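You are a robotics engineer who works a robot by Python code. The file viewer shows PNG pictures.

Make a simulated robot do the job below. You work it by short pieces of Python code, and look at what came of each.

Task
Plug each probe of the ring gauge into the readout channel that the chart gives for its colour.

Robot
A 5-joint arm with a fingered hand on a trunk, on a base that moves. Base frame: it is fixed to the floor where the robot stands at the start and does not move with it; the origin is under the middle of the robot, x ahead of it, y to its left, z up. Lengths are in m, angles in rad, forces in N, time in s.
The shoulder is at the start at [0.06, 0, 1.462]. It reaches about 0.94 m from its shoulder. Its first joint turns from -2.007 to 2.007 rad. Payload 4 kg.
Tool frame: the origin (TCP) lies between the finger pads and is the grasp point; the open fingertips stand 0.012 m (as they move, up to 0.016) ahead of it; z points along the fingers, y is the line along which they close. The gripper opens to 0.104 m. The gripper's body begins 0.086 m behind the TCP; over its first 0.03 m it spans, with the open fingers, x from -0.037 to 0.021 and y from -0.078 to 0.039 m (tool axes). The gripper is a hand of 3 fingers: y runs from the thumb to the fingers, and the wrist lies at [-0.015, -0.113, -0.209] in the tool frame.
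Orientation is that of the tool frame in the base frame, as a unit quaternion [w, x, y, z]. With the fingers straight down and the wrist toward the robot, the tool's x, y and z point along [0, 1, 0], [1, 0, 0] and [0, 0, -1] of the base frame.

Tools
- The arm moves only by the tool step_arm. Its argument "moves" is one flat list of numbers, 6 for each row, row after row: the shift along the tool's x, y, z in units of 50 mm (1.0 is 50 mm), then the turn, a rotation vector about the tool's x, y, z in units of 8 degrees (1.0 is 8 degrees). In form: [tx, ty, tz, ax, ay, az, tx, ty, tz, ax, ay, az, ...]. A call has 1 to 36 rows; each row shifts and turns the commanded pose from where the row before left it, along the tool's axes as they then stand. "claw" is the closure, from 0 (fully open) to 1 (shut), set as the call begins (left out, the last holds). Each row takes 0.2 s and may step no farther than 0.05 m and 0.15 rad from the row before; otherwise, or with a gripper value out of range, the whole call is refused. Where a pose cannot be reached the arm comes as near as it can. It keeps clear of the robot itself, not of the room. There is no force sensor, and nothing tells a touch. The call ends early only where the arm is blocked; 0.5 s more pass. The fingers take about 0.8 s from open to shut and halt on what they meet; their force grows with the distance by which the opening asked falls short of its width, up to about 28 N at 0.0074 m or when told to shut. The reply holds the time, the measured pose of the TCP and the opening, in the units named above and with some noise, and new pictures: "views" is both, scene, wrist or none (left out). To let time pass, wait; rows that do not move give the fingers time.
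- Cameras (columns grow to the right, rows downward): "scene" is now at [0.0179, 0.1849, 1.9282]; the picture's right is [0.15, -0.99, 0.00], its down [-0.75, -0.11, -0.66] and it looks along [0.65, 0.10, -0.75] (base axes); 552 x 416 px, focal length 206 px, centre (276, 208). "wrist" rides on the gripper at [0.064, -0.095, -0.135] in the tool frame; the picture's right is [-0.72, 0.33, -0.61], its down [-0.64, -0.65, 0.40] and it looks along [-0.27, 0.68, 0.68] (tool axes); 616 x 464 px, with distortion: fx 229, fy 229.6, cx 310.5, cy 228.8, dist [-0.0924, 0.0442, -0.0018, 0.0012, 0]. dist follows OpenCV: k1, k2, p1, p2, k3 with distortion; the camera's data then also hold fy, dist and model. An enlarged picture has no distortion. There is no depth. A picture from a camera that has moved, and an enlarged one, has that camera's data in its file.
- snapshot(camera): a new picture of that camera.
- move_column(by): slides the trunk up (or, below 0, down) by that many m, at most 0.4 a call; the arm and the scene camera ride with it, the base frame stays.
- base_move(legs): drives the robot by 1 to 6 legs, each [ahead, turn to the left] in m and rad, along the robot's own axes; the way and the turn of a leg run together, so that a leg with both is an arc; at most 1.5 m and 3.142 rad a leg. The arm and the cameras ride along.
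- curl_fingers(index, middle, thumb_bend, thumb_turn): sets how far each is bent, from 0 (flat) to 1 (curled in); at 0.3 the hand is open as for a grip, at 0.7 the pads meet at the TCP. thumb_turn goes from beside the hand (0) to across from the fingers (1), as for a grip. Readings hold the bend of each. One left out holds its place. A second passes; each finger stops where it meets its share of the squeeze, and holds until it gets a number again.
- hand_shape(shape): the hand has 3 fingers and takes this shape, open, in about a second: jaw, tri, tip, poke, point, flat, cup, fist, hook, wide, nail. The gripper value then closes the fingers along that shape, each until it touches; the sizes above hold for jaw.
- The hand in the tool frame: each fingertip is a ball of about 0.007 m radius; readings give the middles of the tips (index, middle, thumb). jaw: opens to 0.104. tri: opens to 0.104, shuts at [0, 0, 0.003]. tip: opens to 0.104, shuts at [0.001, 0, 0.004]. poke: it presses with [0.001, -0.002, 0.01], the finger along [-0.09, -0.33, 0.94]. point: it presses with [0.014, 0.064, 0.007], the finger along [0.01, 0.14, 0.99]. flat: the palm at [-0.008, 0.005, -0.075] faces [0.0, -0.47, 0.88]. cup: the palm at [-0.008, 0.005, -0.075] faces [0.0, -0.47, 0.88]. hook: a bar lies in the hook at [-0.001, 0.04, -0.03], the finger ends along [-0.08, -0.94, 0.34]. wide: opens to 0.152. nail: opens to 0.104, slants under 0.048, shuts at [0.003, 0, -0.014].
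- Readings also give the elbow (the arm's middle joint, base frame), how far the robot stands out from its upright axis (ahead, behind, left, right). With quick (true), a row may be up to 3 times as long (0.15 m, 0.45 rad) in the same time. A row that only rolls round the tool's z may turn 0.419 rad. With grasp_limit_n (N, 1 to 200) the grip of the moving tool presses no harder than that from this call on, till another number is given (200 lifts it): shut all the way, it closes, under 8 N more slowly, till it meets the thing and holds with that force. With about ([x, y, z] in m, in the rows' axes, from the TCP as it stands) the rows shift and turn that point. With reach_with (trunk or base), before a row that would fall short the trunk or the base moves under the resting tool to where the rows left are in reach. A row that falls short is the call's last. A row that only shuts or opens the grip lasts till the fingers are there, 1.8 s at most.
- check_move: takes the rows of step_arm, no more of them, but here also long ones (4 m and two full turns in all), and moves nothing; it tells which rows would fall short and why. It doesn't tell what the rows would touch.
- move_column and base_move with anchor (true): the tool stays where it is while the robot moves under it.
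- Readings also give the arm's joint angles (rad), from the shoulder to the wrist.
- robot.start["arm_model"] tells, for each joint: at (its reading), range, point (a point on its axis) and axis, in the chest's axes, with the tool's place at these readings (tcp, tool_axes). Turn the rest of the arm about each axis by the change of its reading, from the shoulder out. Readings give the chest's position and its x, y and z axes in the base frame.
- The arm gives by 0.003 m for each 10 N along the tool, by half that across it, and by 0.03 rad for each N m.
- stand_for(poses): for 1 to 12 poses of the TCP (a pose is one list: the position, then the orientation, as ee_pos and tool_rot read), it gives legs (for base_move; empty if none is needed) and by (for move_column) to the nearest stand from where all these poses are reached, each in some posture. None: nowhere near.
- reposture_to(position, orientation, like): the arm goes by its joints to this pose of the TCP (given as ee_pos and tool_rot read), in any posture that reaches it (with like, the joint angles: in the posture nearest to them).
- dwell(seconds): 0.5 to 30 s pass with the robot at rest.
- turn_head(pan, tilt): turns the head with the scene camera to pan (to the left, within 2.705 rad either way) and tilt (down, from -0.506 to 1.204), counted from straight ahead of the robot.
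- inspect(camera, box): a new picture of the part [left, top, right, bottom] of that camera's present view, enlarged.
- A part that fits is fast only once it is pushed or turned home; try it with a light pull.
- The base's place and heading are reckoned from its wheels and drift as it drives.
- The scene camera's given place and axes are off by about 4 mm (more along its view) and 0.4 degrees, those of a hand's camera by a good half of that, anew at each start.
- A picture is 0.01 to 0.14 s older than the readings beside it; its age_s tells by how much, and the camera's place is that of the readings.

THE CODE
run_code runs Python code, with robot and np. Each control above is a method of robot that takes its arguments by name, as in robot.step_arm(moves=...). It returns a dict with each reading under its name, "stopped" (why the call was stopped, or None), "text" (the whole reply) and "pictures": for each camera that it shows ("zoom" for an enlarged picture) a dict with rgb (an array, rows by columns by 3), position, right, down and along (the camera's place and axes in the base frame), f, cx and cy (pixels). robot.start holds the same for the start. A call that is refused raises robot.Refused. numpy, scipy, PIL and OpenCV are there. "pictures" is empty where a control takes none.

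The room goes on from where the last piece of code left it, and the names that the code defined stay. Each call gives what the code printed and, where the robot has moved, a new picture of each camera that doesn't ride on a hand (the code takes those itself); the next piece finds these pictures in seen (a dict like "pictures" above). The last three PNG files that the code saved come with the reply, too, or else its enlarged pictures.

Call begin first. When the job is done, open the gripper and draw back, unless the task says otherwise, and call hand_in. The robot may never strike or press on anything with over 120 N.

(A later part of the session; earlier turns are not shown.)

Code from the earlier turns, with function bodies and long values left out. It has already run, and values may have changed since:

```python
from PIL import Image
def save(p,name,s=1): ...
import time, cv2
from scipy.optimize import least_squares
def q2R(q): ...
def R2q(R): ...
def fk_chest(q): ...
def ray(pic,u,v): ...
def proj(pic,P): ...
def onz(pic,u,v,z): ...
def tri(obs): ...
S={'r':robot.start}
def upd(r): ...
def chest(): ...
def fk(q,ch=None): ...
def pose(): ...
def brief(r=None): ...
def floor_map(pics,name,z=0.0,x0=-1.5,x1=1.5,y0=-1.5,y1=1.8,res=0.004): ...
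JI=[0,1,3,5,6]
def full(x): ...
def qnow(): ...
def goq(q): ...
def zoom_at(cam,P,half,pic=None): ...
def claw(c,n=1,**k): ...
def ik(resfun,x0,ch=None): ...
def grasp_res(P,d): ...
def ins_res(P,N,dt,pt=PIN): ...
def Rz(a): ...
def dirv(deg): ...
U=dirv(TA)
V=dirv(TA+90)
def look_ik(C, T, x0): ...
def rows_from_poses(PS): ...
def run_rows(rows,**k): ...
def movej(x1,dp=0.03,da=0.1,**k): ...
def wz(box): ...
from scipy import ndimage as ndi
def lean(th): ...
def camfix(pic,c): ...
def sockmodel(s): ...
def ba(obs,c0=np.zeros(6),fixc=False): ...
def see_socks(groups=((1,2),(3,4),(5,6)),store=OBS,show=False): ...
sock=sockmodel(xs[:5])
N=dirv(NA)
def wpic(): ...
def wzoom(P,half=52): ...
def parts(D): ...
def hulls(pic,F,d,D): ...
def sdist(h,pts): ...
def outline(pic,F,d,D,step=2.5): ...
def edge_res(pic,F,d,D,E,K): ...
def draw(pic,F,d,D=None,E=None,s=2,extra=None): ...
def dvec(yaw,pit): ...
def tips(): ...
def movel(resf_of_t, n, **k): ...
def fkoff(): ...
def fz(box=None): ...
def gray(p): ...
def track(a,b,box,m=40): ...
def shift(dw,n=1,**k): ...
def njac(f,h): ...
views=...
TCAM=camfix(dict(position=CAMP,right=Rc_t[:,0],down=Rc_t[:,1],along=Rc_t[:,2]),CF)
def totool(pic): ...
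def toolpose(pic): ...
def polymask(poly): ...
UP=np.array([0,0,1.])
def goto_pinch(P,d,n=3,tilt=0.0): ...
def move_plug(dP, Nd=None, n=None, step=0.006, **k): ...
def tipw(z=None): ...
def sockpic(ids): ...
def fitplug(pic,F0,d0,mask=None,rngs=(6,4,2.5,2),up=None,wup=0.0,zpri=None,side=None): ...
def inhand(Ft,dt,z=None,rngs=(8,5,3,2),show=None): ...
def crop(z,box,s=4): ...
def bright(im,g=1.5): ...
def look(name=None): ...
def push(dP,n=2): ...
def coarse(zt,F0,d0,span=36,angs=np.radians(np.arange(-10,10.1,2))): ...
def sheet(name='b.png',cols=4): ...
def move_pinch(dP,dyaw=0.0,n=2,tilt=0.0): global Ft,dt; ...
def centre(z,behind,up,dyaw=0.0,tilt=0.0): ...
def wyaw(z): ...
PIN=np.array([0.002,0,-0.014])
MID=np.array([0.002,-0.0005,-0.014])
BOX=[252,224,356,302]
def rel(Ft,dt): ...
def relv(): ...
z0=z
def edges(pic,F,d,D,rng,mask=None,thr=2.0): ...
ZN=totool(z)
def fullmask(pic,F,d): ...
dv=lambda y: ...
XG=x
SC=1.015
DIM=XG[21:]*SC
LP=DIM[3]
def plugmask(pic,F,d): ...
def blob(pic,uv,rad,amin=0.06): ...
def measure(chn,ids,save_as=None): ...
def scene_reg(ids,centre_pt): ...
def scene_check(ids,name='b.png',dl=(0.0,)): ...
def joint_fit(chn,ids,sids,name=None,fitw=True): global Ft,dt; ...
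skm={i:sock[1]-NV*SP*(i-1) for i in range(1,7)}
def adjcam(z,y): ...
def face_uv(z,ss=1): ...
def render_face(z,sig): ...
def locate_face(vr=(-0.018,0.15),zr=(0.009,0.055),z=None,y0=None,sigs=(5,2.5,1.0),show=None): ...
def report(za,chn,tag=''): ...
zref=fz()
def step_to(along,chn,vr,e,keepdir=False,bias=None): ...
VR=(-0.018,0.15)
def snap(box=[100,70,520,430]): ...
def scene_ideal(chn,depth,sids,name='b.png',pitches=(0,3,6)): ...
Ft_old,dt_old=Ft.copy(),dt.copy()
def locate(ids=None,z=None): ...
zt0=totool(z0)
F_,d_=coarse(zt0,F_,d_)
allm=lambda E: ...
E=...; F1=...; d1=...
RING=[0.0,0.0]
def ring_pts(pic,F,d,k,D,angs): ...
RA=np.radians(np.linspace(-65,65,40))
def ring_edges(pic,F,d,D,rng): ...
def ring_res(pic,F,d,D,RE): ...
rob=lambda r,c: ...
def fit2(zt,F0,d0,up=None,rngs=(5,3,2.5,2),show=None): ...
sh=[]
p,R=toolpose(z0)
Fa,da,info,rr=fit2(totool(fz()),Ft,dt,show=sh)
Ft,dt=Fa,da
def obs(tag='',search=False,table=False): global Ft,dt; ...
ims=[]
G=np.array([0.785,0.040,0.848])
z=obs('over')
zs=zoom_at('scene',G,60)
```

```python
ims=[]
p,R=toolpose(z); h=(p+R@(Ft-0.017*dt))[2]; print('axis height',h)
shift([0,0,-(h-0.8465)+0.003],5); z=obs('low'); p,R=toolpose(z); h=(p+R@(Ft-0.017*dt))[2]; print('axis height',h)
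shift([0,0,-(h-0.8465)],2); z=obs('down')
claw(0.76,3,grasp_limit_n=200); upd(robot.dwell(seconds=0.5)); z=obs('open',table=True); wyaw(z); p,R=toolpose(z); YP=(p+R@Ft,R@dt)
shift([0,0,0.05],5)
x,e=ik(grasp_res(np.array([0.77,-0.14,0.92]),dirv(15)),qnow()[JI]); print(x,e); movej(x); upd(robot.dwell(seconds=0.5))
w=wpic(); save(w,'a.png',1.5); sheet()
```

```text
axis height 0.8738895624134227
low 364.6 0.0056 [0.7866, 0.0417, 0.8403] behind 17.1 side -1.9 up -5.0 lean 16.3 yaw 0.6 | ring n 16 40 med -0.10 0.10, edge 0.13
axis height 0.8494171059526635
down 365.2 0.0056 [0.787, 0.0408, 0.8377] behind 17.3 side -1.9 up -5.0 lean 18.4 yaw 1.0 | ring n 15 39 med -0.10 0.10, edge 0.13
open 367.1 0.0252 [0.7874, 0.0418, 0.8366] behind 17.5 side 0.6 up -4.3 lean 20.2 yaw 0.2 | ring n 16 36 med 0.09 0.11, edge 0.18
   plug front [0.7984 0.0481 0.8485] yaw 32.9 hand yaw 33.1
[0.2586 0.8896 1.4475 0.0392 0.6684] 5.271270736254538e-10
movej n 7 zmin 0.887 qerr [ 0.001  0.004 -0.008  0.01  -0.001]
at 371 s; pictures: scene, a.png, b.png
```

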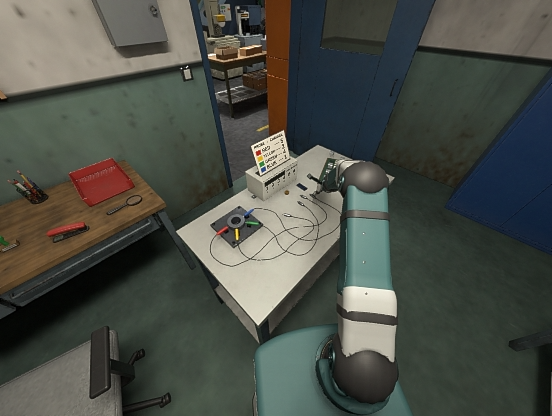

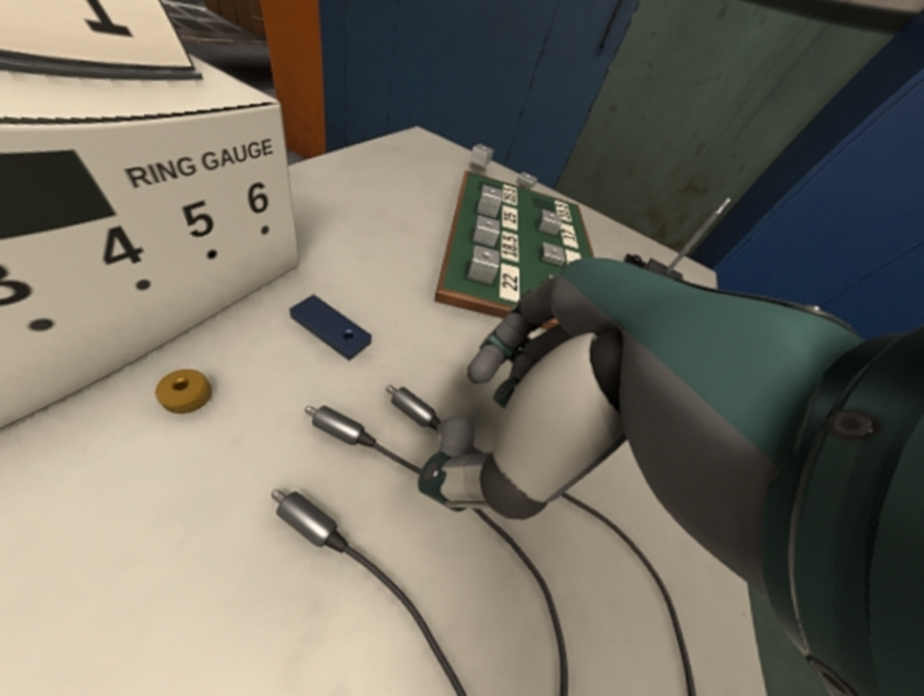

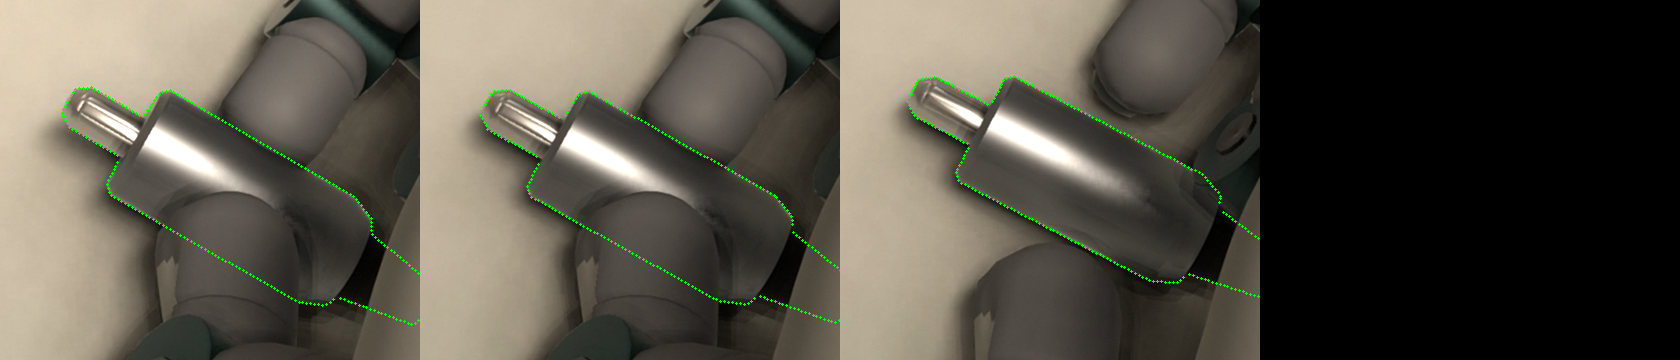

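```python
ZA=0.847
def fit_table(pic,tip_uv,rear_uv,zoomit=True,name=None,mask=None):
    T=onz(pic,*tip_uv,ZA); B=onz(pic,*rear_uv,ZA); d=(T-B)/np.linalg.norm(T-B); F=T-d*LP
    z=wzoom(F-0.012*d); F,d,E,er=fitplug(z,F,d,mask,rngs=(10,7,4,3,2),up=UP,wup=1000,zpri=(ZA,2e4)); d=np.r_[d[:2],0]/np.linalg.norm(d[:2])
    ims.append(draw(z,F,d,s=1)); print(name,F.round(4),'yaw %.1f'%np.degrees(np.arctan2(d[1],d[0])),round(er,2),len(E)); return F,d
ims=[]; PP={}
PP['G']=fit_table(w,(274/1.5,492/1.5),(346/1.5,549/1.5),name='G')
PP['R']=fit_table(w,(307/1.5,409/1.5),(376/1.5,443/1.5),name='R')
PP['B']=fit_table(w,(389/1.5,388/1.5),(440/1.5,425/1.5),name='B')
sheet(cols=3)
mask_nail=plugmask
def mode(m):
    global PIN,MID,BOX,plugmask,MODE
    MODE=m
    if m=='tip': PIN=np.array([0,0,0.0035]); MID=np.array([0.0005,-0.0007,0.0033]); BOX=[245,228,349,306]; plugmask=mask_tip
    else: PIN=np.array([0.002,0,-0.014]); MID=np.array([0.002,-0.0005,-0.014]); BOX=[252,224,356,302]; plugmask=mask_nail
def mask_tip(pic,F,d):
    def m(E):
        a=proj(pic,np.array([F,F-0.03*d])); ax=a[1]-a[0]; L=np.linalg.norm(ax); ax/=L; nn=np.array([-ax[1],ax[0]])
        s=(E-a[0])@ax/L*0.03; t=(E-a[0])@nn
        return ((s<0.002))|((t<0)&(s<0.010))|((t<0)&(s>0.026)&(s<0.033))
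    return m
obs_nail=obs
def obs(tag='',search=False,table=False):
    global Ft,dt
    if MODE=='nail': return obs_nail(tag,search,table)
    z=fz(); zt=totool(z); p,R=toolpose(z)
    if table: dt=dt-(R.T@UP)*(dt@(R.T@UP)); dt/=np.linalg.norm(dt)
    if search or table: Ft,dt=coarse(zt,Ft,dt)
    Ft,dt,E,er=fitplug(zt,Ft,dt,plugmask(zt,Ft,dt),rngs=(6,4,3,2),up=R.T@UP if table else None,wup=200)
    print(tag,S['r']['time_s'],S['r']['gripper_width'],S['r']['ee_pos'],rel(Ft,dt),round(er,2),len(E)); ims.append(bright(draw(zt,Ft,dt,s=1)[70:430,100:520],1.3)); return z
def setplug(F,d):
    global Ft,dt
    p,R=toolpose(fz()); Ft,dt=R.T@(F-p),R.T@d
```

```text
G [ 0.8175 -0.0655  0.8469] yaw 5.1 0.25 303
R [ 0.8448 -0.1104  0.847 ] yaw 13.4 0.23 218
B [ 0.8197 -0.1557  0.847 ] yaw 1.1 0.18 223
at 371 s; pictures: b.png
```

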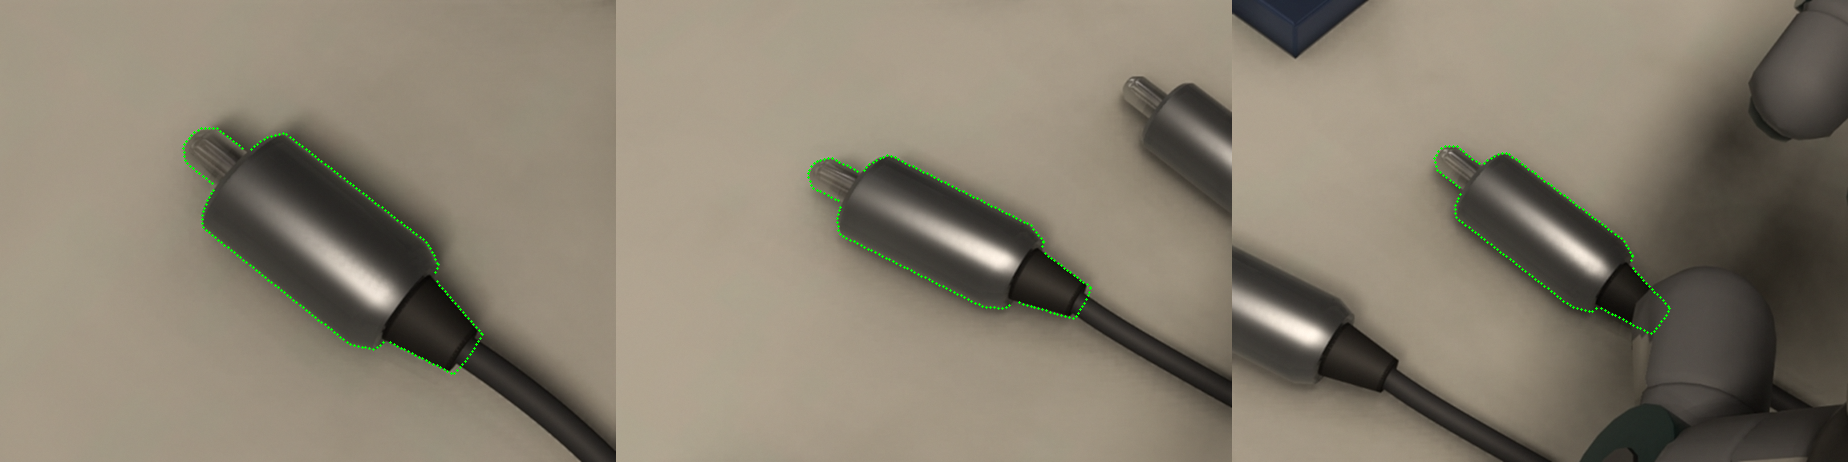

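```python
ims=[]
upd(robot.hand_shape(shape='tip')); claw(0.78,4); mode('tip')
F,d=PP['B']; G=F-0.016*d
goto_pinch(G+[0,0,0.04],dirv(5),10); goto_pinch(G+[0,0,0.012],dirv(5),5); upd(robot.dwell(seconds=0.5))
setplug(F,d); z=obs('hover',table=True); wyaw(z)
centre(z,0.016,-0.0045); z=obs('centred',table=True); wyaw(z); sheet(cols=2); save(wpic(),'a.png',1.5)
```

```text
hover 378.6 0.0226 [0.8022, -0.1559, 0.8616] behind 18.0 side 2.9 up -13.8 lean 39.3 yaw 4.0 0.18 122
   plug front [ 0.8216 -0.1561  0.8463] yaw 1.0 hand yaw 5.0
centred 379.9 0.0226 [0.8043, -0.157, 0.8522] behind 15.5 side -0.3 up -3.9 lean 39.8 yaw 4.3 0.16 128
   plug front [ 0.8216 -0.1553  0.846 ] yaw 0.7 hand yaw 5.0
at 380 s; pictures: scene, b.png, a.png
```

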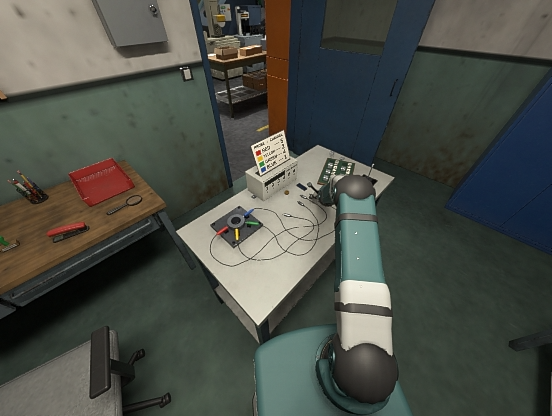

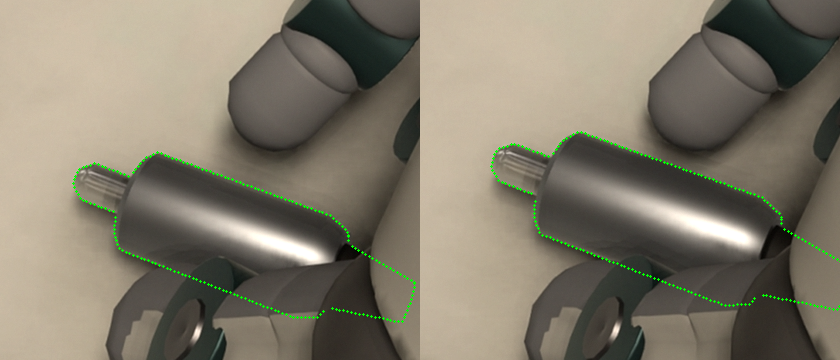

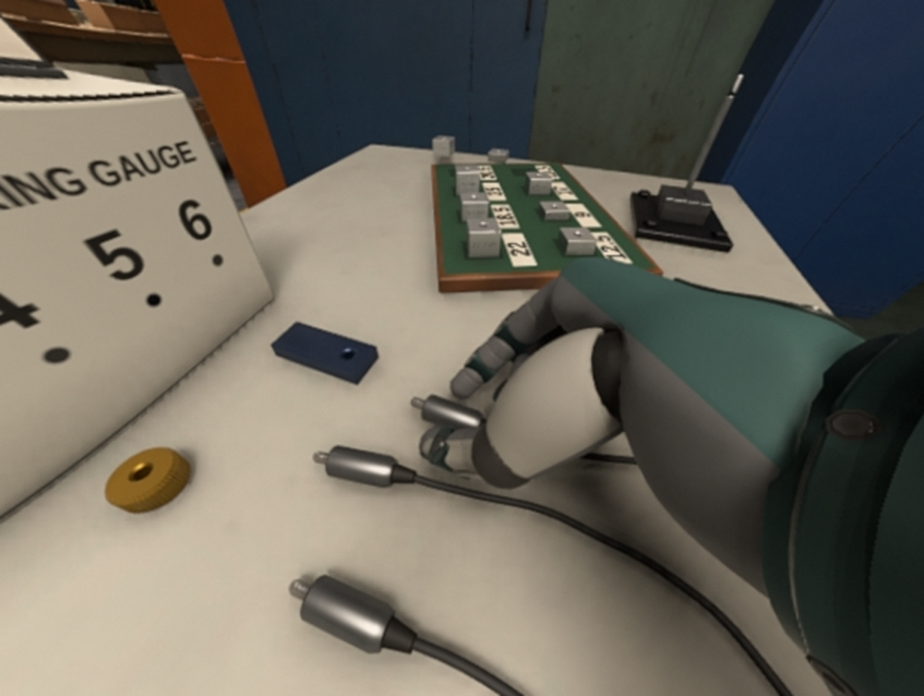

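```python
def turn_steps(n,dP,dyaw):
    global Ft,dt
    for i in range(n):
        b0,s0,u0=relv(); y0=dt[1]; move_pinch(np.array(dP)/n+[0,0,0.0002],dyaw/n,n=4)
        R=pose()[1]; dt=np.cross(R.T@UP,[0,1,0]); dt/=np.linalg.norm(dt); dt[1]=y0; dt/=np.linalg.norm(dt); Ft=MID+b0*dt+u0*(R.T@UP)
        z=obs('turn',table=True); wyaw(z)
    return z
ims=[]
claw(0.885,3); upd(robot.dwell(seconds=0.5)); z=obs('closed',table=True)
z=turn_steps(5,[0.004,-0.028,0],24); sheet(cols=3)
```

```text
closed 381.9 0.0116 [0.8034, -0.1579, 0.8541] behind 14.8 side -0.4 up -4.4 lean 39.9 yaw -1.9 0.21 119
turn 383.2 0.0125 [0.8039, -0.1652, 0.853] behind 14.5 side -0.1 up -3.8 lean 32.3 yaw 1.1 0.19 121
   plug front [ 0.8202 -0.1621  0.8466] yaw 8.5 hand yaw 9.6
turn 384.5 0.0105 [0.8068, -0.1704, 0.854] behind 14.1 side -0.1 up -4.3 lean 26.3 yaw 2.1 0.17 120
   plug front [ 0.8216 -0.167   0.8469] yaw 12.4 hand yaw 14.5
turn 386.1 0.0111 [0.8069, -0.1761, 0.8533] behind 13.9 side -0.4 up -4.7 lean 21.1 yaw 4.5 0.16 106
   plug front [ 0.8213 -0.17    0.8458] yaw 14.8 hand yaw 19.3
turn 387.4 0.0111 [0.8088, -0.18, 0.8541] behind 13.5 side -0.0 up -5.1 lean 16.1 yaw 5.3 0.16 105
   plug front [ 0.8216 -0.1745  0.8461] yaw 19.0 hand yaw 24.3
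turn 388.6 0.0111 [0.8088, -0.1862, 0.8527] behind 11.5 side 2.3 up -3.2 lean 12.2 yaw 7.1 0.51 51
   plug front [ 0.8215 -0.1824  0.8481] yaw 21.8 hand yaw 28.9
at 389 s; pictures: scene, b.png
```

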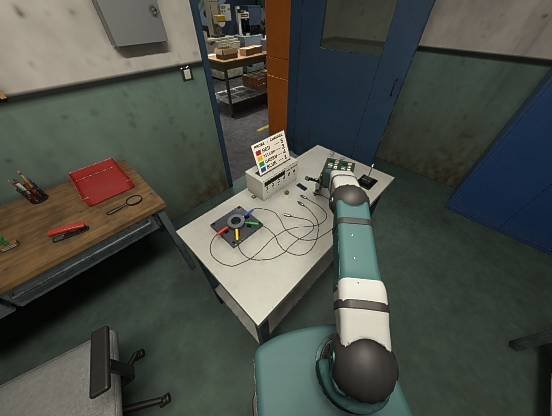

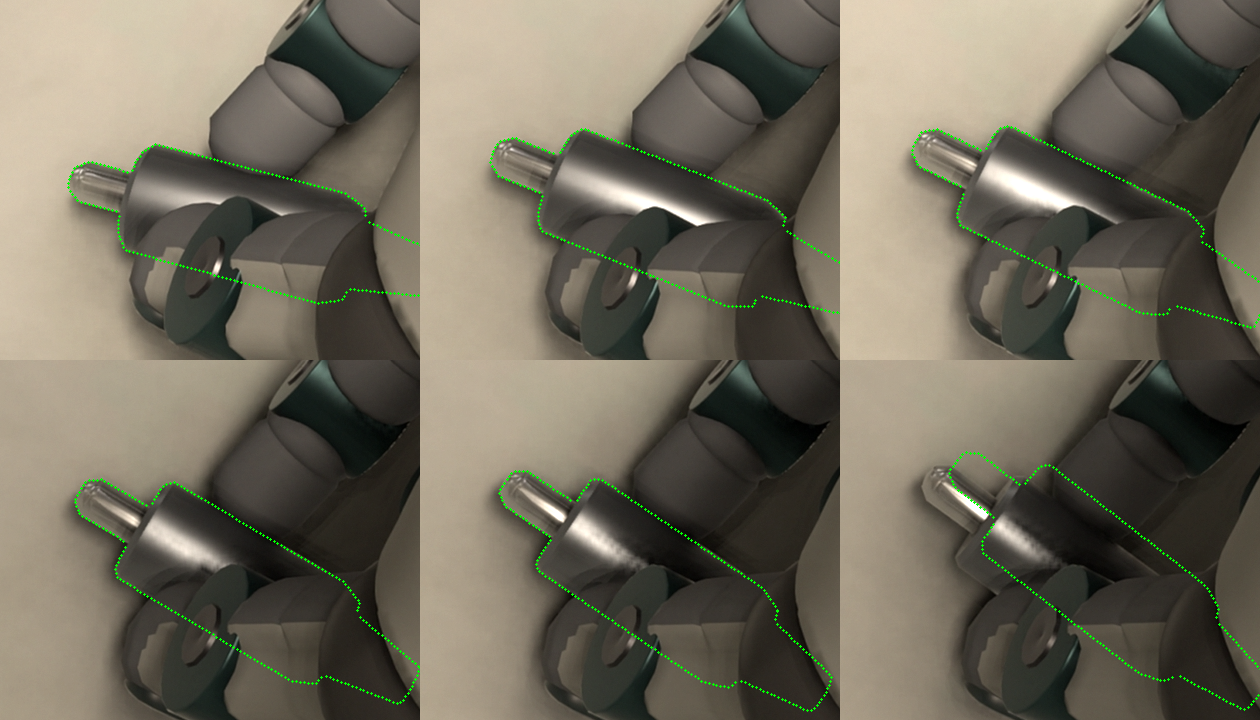

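```python
def coarse(zt,F0,d0,span=36,angs=np.radians(np.arange(-10,10.1,2))):
    g=np.log(ndi.gaussian_filter(zt['rgb'].astype(float).mean(2),1.1)+15); gy,gx=np.gradient(g)
    P,Nn,K=outline(zt,F0,d0,DIM,3.0); ok=plugmask(zt,F0,d0)(P); P=P[ok]; Nn=Nn[ok]; c=proj(zt,F0)[0]; best=(-1,)
    sh=np.arange(-span,span+1,1.5); SX,SY=np.meshgrid(sh,sh)
    for a in angs:
        Q=np.array([[np.cos(a),-np.sin(a)],[np.sin(a),np.cos(a)]]); Pa=(P-c)@Q.T+c; Na=Nn@Q.T
        X=np.clip(np.rint(Pa[None,:,0]+SX.ravel()[:,None]).astype(int),0,g.shape[1]-1); Y=np.clip(np.rint(Pa[None,:,1]+SY.ravel()[:,None]).astype(int),0,g.shape[0]-1)
        gn=gx[Y,X]*Na[:,0]+gy[Y,X]*Na[:,1]; gt=-gx[Y,X]*Na[:,1]+gy[Y,X]*Na[:,0]
        sc=np.clip(np.abs(gn)-np.abs(gt),-0.01,0.06).mean(1); j=sc.argmax()
        if sc[j]>best[0]: best=(sc[j],SX.ravel()[j],SY.ravel()[j],Q)
    _,sx,sy,Q=best; out=[]
    for P3 in (F0,F0-0.03*d0):
        uv=(proj(zt,P3)[0]-c)@Q.T+c+[sx,sy]; o,dd=ray(zt,*uv); out.append(o+dd*np.linalg.norm(P3-o))
    d1=out[0]-out[1]; return out[0],d1/np.linalg.norm(d1)
ims=[]
claw(0.78,3); upd(robot.dwell(seconds=0.5)); setplug(np.array([0.822,-0.179,0.8462]),dirv(21)); z=obs('open',table=True); wyaw(z)
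p,R=toolpose(z); F,d=p+R@Ft,R@dt
move_pinch([0,0,0.05],-7,n=6)
upd(robot.hand_shape(shape='nail')); claw(0.76,4); mode('nail')
yaw=np.degrees(np.arctan2(d[1],d[0])); goto_pinch(F-0.018*d+[0,0,0.014],dirv(yaw+1),8); upd(robot.dwell(seconds=0.5))
setplug(F,d); z=obs('hover',table=True); wyaw(z); sheet(cols=2); save(wpic(),'a.png',1.5)
```

```text
open 390.5 0.0201 [0.809, -0.1863, 0.8527] behind 13.4 side -0.0 up -5.2 lean 12.3 yaw 24.8 0.24 113
   plug front [ 0.8236 -0.1836  0.8459] yaw 4.1 hand yaw 28.9
hover 397.9 0.0252 [0.8116, -0.1835, 0.848] behind 18.6 side 2.9 up -13.9 lean 37.9 yaw 0.4 | ring n 15 36 med -0.09 0.21, edge 0.37
   plug front [ 0.8238 -0.1831  0.8469] yaw 4.5 hand yaw 5.0
at 398 s; pictures: scene, b.png, a.png
```

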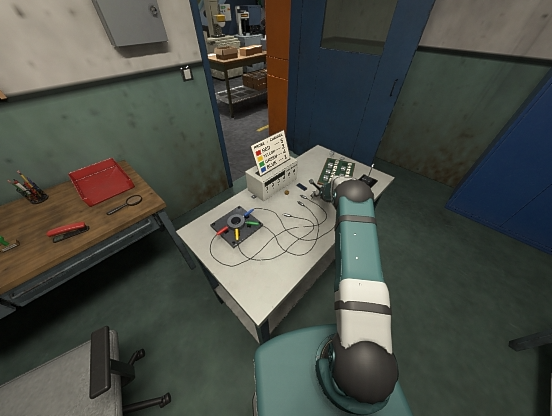

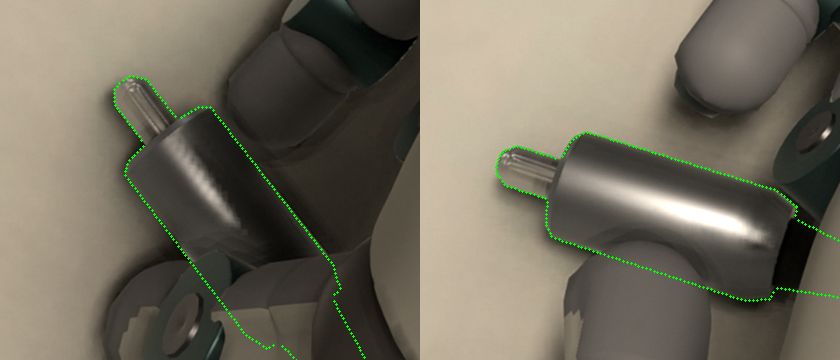

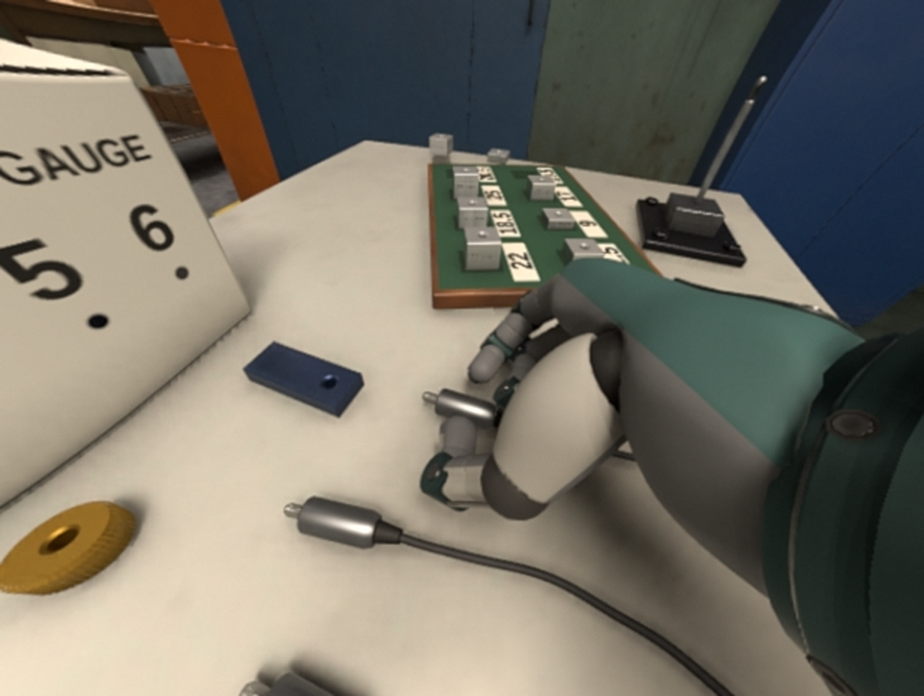

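```python
def descend(maxn=7):
    z=obs('start',table=True); z0=z; ib=[350,60,470,190]; tb=[235,330,330,440]
    for i in range(maxn):
        move_pinch([0,0,-0.001],n=1); z=obs('down',table=True); b,c=track(z0,z,ib,15)[0],track(z0,z,tb,15)[0]; print('   ',b,c)
        if np.abs(b).max()>1.5 or np.abs(c).max()>2 or relv()[2]>-0.0034: break
    return z
ims=[]
centre(z,0.0175,-0.012,dyaw=12,tilt=1.5); z=obs('turned',table=True); wyaw(z)
centre(z,0.0175,-0.007,tilt=1.5); z=descend(); sheet()
```

```text
Traceback (most recent call last):
  File "code55", line 17, in centre
    p,R=toolpose(z); dw=R@dt; G=p+R@(Ft-behind*dt); dP=G-(p+R@MID)-UP*up; move_pinch(dP,dyaw,tilt=tilt); upd(robot.dwell(seconds=0.5))
                                                                          ~~~~~~~~~~^^^^^^^^^^^^^^^^^^^
  File "code55", line 13, in move_pinch
    r=movel(rf,n)
  File "code24", line 11, in movel
    return run_rows(rows_from_poses(PS),**k)
  File "code15", line 11, in run_rows
    r=upd(robot.step_arm(moves=[float(v) for v in np.array(rows[i:i+36]).ravel()],**k))
          ~~~~~~~~~~~~~~^^^^^^^^^^^^^^^^^^^^^^^^^^^^^^^^^^^^^^^^^^^^^^^^^^^^^^^^^^^^^^
Refused: row 1 steps farther than a row can; nothing moved
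at 398 s; pictures: scene
```

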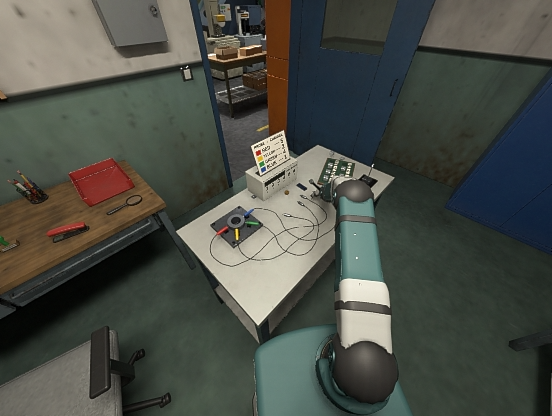

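```python
def centre(z,behind,up,dyaw=0.0,tilt=0.0):
    p,R=toolpose(z); G=p+R@(Ft-behind*dt); dP=G-(p+R@MID)-UP*up; move_pinch(dP,dyaw,n=int(max(2,abs(dyaw)/1.5,np.linalg.norm(dP)/0.005)),tilt=tilt); upd(robot.dwell(seconds=0.5))
ims=[]
centre(z,0.0175,-0.012,dyaw=12,tilt=1.5); z=obs('turned',table=True); wyaw(z)
centre(z,0.0175,-0.007,tilt=1.5); z=descend(); sheet()
```

```text
turned 400.4 0.0252 [0.8097, -0.1861, 0.8462] behind 17.0 side -0.6 up -12.6 lean 24.0 yaw 11.8 | ring n 11 40 med 0.09 0.10, edge 0.26
   plug front [ 0.8223 -0.1838  0.8465] yaw 4.8 hand yaw 16.6
start 401.6 0.0252 [0.8101, -0.1854, 0.8374] behind 17.7 side 0.0 up -6.5 lean 24.1 yaw 12.3 | ring n 12 40 med 0.15 0.10, edge 0.27
down 402.4 0.0252 [0.81, -0.1833, 0.838] behind 17.4 side 0.4 up -5.3 lean 22.9 yaw 12.1 | ring n 11 40 med 0.20 0.10, edge 0.24
    [-0.1 -0.4] [-0.2 -0.2]
down 402.7 0.0252 [0.8103, -0.1847, 0.8378] behind 17.4 side 0.3 up -5.3 lean 23.0 yaw 12.1 | ring n 12 40 med 0.09 0.10, edge 0.25
    [ 0.  -0.3] [-0.2 -0.2]
down 403.2 0.0252 [0.8094, -0.1838, 0.8354] behind 17.3 side 0.3 up -4.2 lean 22.9 yaw 12.1 | ring n 11 40 med 0.09 0.10, edge 0.26
    [ 0.3 -0.2] [-0.1 -0.2]
down 403.5 0.0252 [0.8094, -0.1838, 0.8355] behind 17.3 side 0.3 up -3.6 lean 22.9 yaw 12.1 | ring n 11 40 med 0.10 0.10, edge 0.26
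    [ 0.5 -0. ] [-0.1 -0.2]
down 404.1 0.0252 [0.8105, -0.1844, 0.8348] behind 17.2 side 0.2 up -2.2 lean 23.0 yaw 12.1 | ring n 11 40 med 0.19 0.10, edge 0.27
    [0.8 0.6] [-0.  -0.1]
at 404 s; pictures: scene, b.png
```

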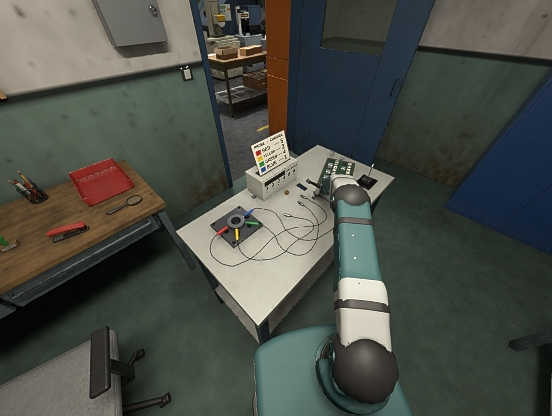

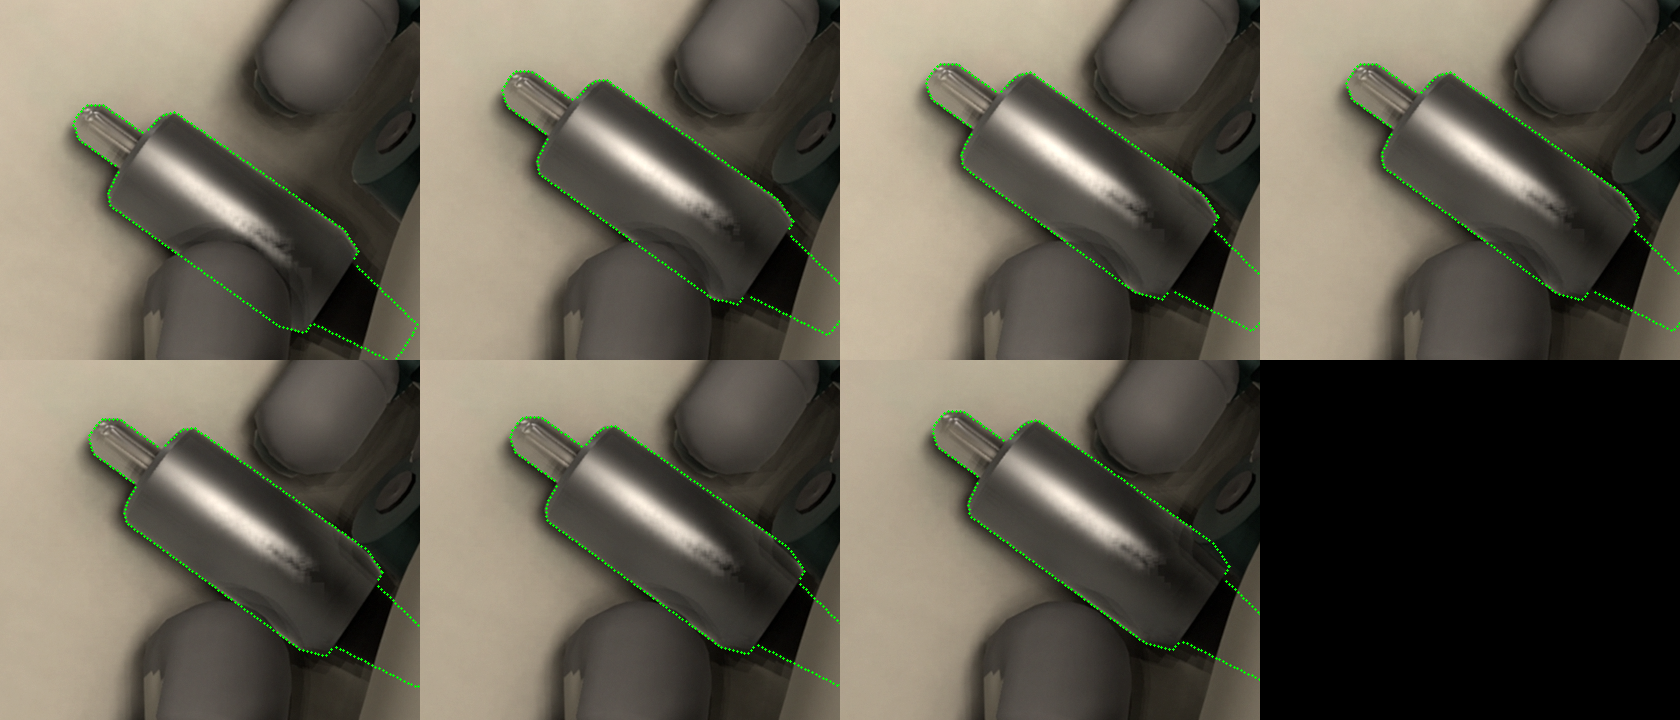

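```python
ims=[]; z1=z; ib=[350,60,470,190]; tb=[235,330,330,440]
move_pinch([0,0,-0.001],n=1,tilt=1.5); z=obs('down',table=True); print(track(z1,z,ib,15)[0],track(z1,z,tb,15)[0])
def grip():
    global Ft,dt
    claw(1.0,5,grasp_limit_n=5); upd(robot.dwell(seconds=1.0))
    b0=relv()[0]; dt=dt*[1,0.6,1]; dt/=np.linalg.norm(dt); Ft=MID+b0*dt+np.array([-0.001,-0.0015,0.003]); z=obs('closed',search=True)
    shift([0,0,0.004]); obs('up4',search=True)
    shift([0,0,0.005]); upd(robot.dwell(seconds=1.0)); z=obs('up9',search=True)
    return z
z=grip(); sheet()
```

```text
down 404.8 0.0253 [0.8107, -0.1846, 0.8346] behind 17.3 side 0.1 up -1.8 lean 24.2 yaw 13.1 | ring n 12 40 med 0.16 0.06, edge 0.26
[ 0.5 -0. ] [ 0.4 -1.1]
closed 407.7 0.0095 [0.8092, -0.1839, 0.8343] behind 17.4 side -1.6 up -1.2 lean 23.8 yaw 8.2 | ring n 14 40 med 0.04 0.06, edge 0.25
up4 408.4 0.0094 [0.8107, -0.1852, 0.8373] behind 17.4 side -1.6 up -1.4 lean 23.8 yaw 8.4 | ring n 12 40 med 0.09 0.00, edge 0.27
up9 409.8 0.0094 [0.8096, -0.1851, 0.8412] behind 17.4 side -1.6 up -1.4 lean 23.6 yaw 8.4 | ring n 14 40 med 0.12 0.00, edge 0.24
at 410 s; pictures: scene, b.png
```

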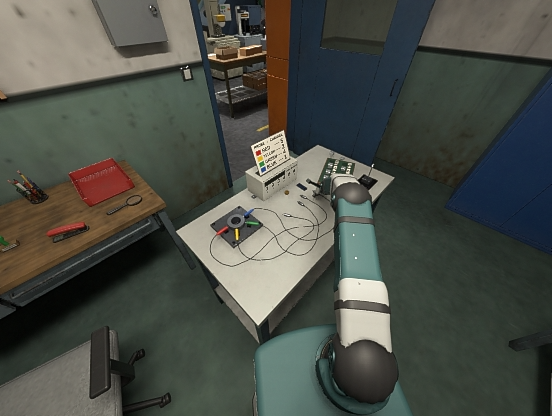

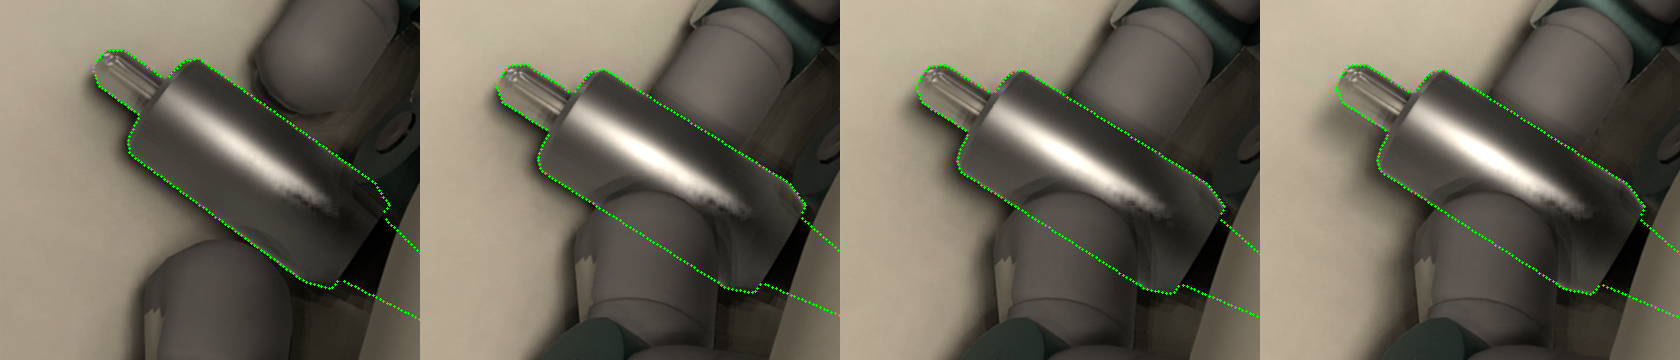

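```python
ims=[]
for lim in (9,14):
    claw(1.0,3,grasp_limit_n=lim); upd(robot.dwell(seconds=1.5)); z=obs('lim %d'%lim,search=True)
shift([0,0,0.006],2); upd(robot.dwell(seconds=2)); z=obs('up',search=True)
shift([0,0,-0.004],1); upd(robot.dwell(seconds=2)); z=obs('dn',search=True)
sheet()
x,e=ik(ins_res(sock[1]+0.013*N,N,dt,Ft+LP*dt),[0,1.2,0.9,0.7,0.9]); p,R=fk(full(x)); print(x,e,np.degrees(np.arcsin(R[2,1])),(p+R@TCAM['position']-sock[1])@N)
```

```text
lim 9 412.0 0.0094 [0.8096, -0.1851, 0.8412] behind 17.4 side -1.6 up -1.4 lean 23.6 yaw 8.4 | ring n 14 40 med 0.11 0.00, edge 0.25
lim 14 414.2 0.0083 [0.8096, -0.1851, 0.8412] behind 17.6 side -1.8 up -1.7 lean 22.3 yaw 6.2 | ring n 13 40 med 0.21 0.00, edge 0.25
up 417.1 0.0083 [0.81, -0.1853, 0.8486] behind 18.0 side -1.9 up -1.4 lean 22.7 yaw 9.2 | ring n 13 38 med 0.09 -0.00, edge 0.31
dn 419.6 0.0083 [0.8094, -0.1837, 0.8452] behind 17.9 side -1.9 up -1.6 lean 22.1 yaw 8.3 | ring n 14 40 med 0.11 0.00, edge 0.27
[-0.0619  1.1312  0.9635  0.5671  1.043 ] 1.7902314317088389e-10 -20.387922335599786 -0.013507509710106055
at 420 s; pictures: scene, b.png
```

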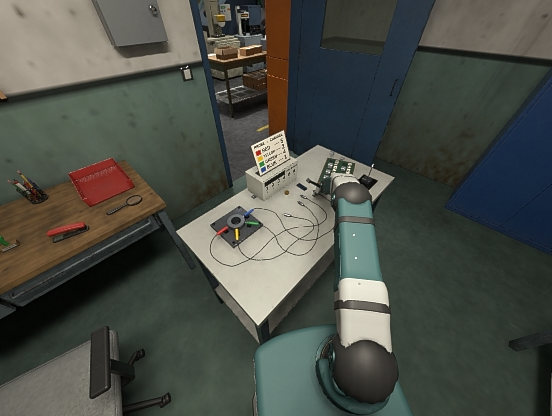

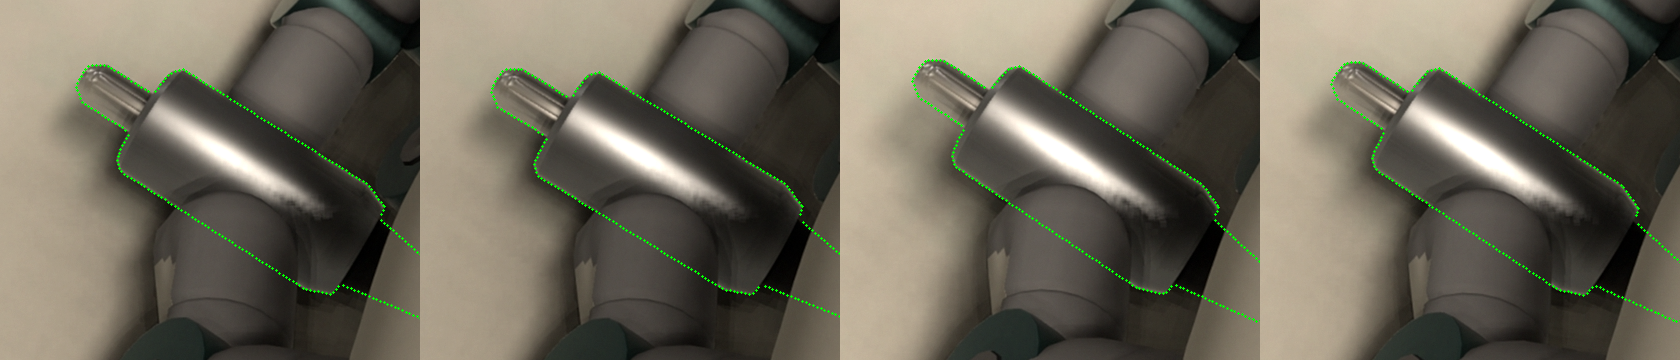

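```python
ims=[]
shift([0,0,0.04],6); z=obs('up',search=True)
shift([0,0,0.045],6); z=obs('up',search=True)
T,dw=tipw(z); print(T,T@U,T@V)
mid=0.835*U-0.19*V+[0,0,0.945]; move_plug(mid-T,N); z=obs('mid',search=True)
zs=zoom_at('scene',np.array([0.74,-0.03,0.84]),70); save(zs,'a.png',2)
T,dw=tipw(z); mid=0.845*U-0.10*V+[0,0,0.94]; move_plug(mid-T,N); z=obs('left',search=True)
save(wpic(),'c.png',1.5); zs=zoom_at('scene',np.array([0.74,-0.03,0.84]),70); save(zs,'b.png',2)
```

```text
up 421.2 0.0083 [0.8099, -0.1845, 0.8833] behind 17.9 side -1.9 up -1.9 lean 21.2 yaw 8.8 | ring n 12 34 med -0.09 0.04, edge 0.27
up 422.9 0.0082 [0.809, -0.1838, 0.9293] behind 17.9 side -1.9 up -1.9 lean 20.8 yaw 8.3 | ring n 13 26 med -0.05 0.07, edge 0.36
[ 0.8313 -0.1802  0.944 ] 0.8016581795255473 -0.2843781899552474
mid 426.6 0.0082 [0.8282, -0.0832, 0.9306] behind 18.0 side -1.9 up -1.9 lean 20.9 yaw 7.8 | ring n 13 33 med 0.00 0.00, edge 0.54
left 430.1 0.0082 [0.8274, 0.0061, 0.9269] behind 18.0 side -1.8 up -1.8 lean 20.9 yaw 7.5 | ring n 14 26 med -0.06 0.14, edge 0.56
at 430 s; pictures: scene, a.png, c.png, b.png
```

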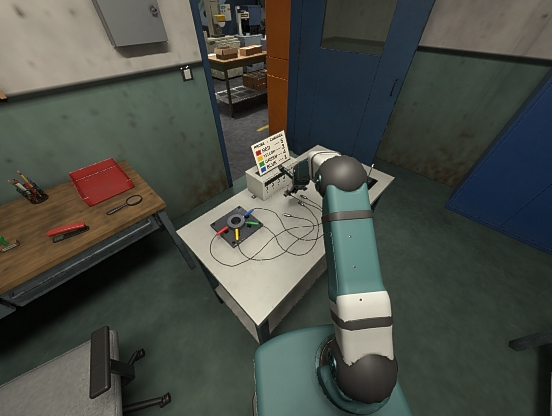

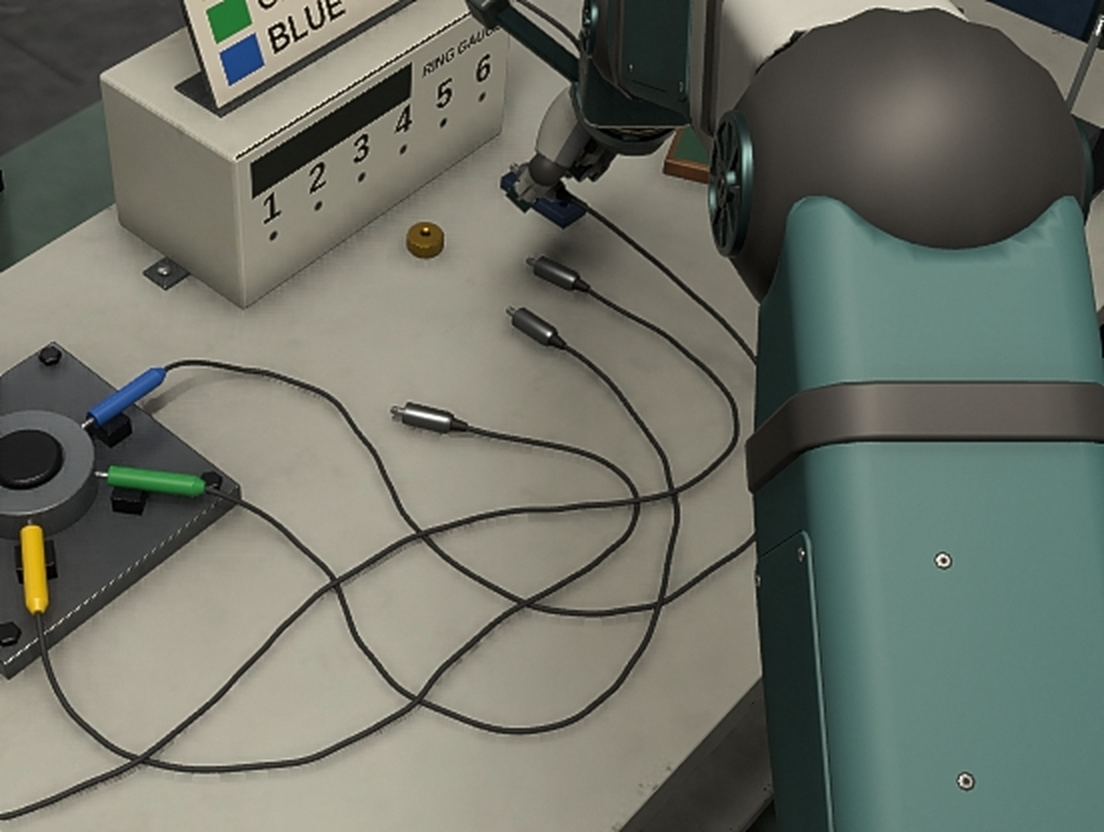

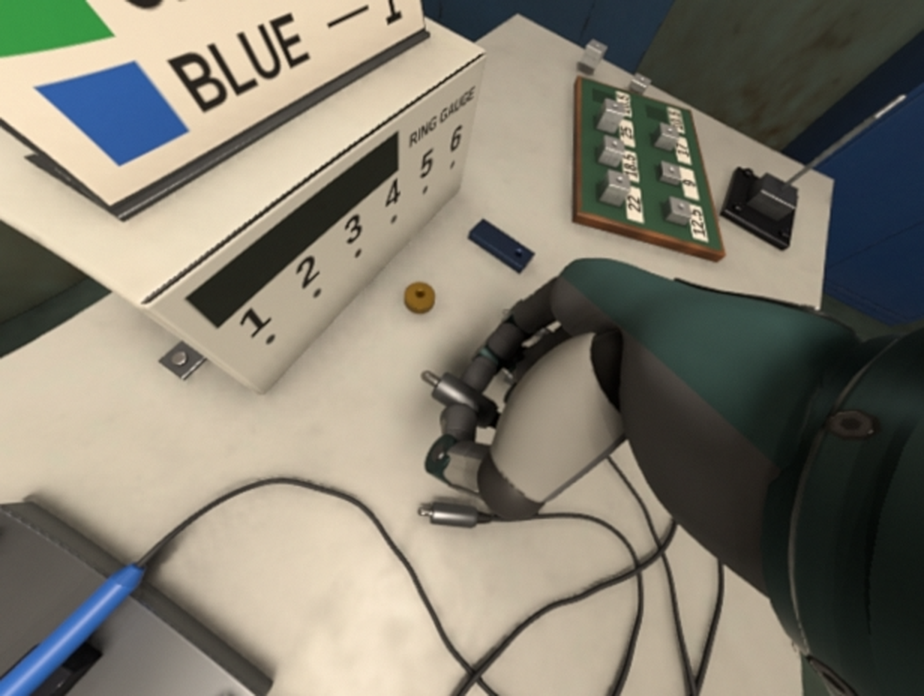

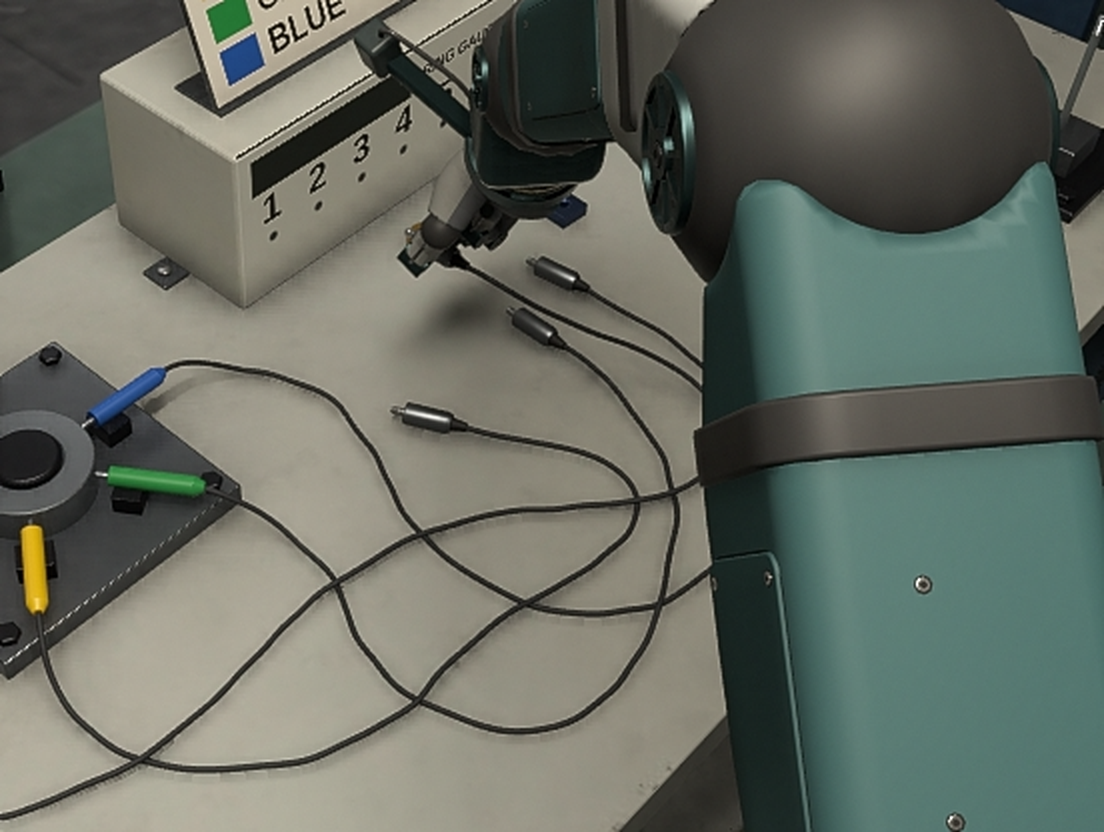

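```python
ims=[]
T,dw=tipw(z); mid=0.895*U-0.035*V+[0,0,0.93]; move_plug(mid-T,N); z=obs('over',search=True)
T,dw=tipw(z); tgt=skm[1]-0.04*N; move_plug(tgt-T,N); upd(robot.dwell(seconds=0.5)); z=obs('front',search=True)
zs=zoom_at('scene',np.array([0.78,-0.0,0.84]),60); save(zs,'b.png',2)
za,y,er=locate_face(VR,sigs=(6,3,1.2),show='a.png'); print((y*1e3).round(1),er); e,dw=report(za,1); zref=fz(); sheet('c.png',cols=2)
```

```text
over 433.3 0.0082 [0.8667, 0.0796, 0.9199] behind 18.0 side -1.8 up -1.9 lean 21.1 yaw 7.3 | ring n 15 26 med -0.00 0.11, edge 0.44
front 436.6 0.0082 [0.8813, 0.0346, 0.8771] behind 18.0 side -2.0 up -1.9 lean 21.1 yaw 7.7 | ring n 14 26 med 0.04 -0.02, edge 0.45
[-0.8  0.3  1.5  1.4 -0.9  1.4] 0.7532434154908864
 tip-socket mm: along -40.29 left -0.48 up 0.75 | yaw -0.6 pitch -0.1
at 437 s; pictures: scene, b.png, a.png, c.png
```

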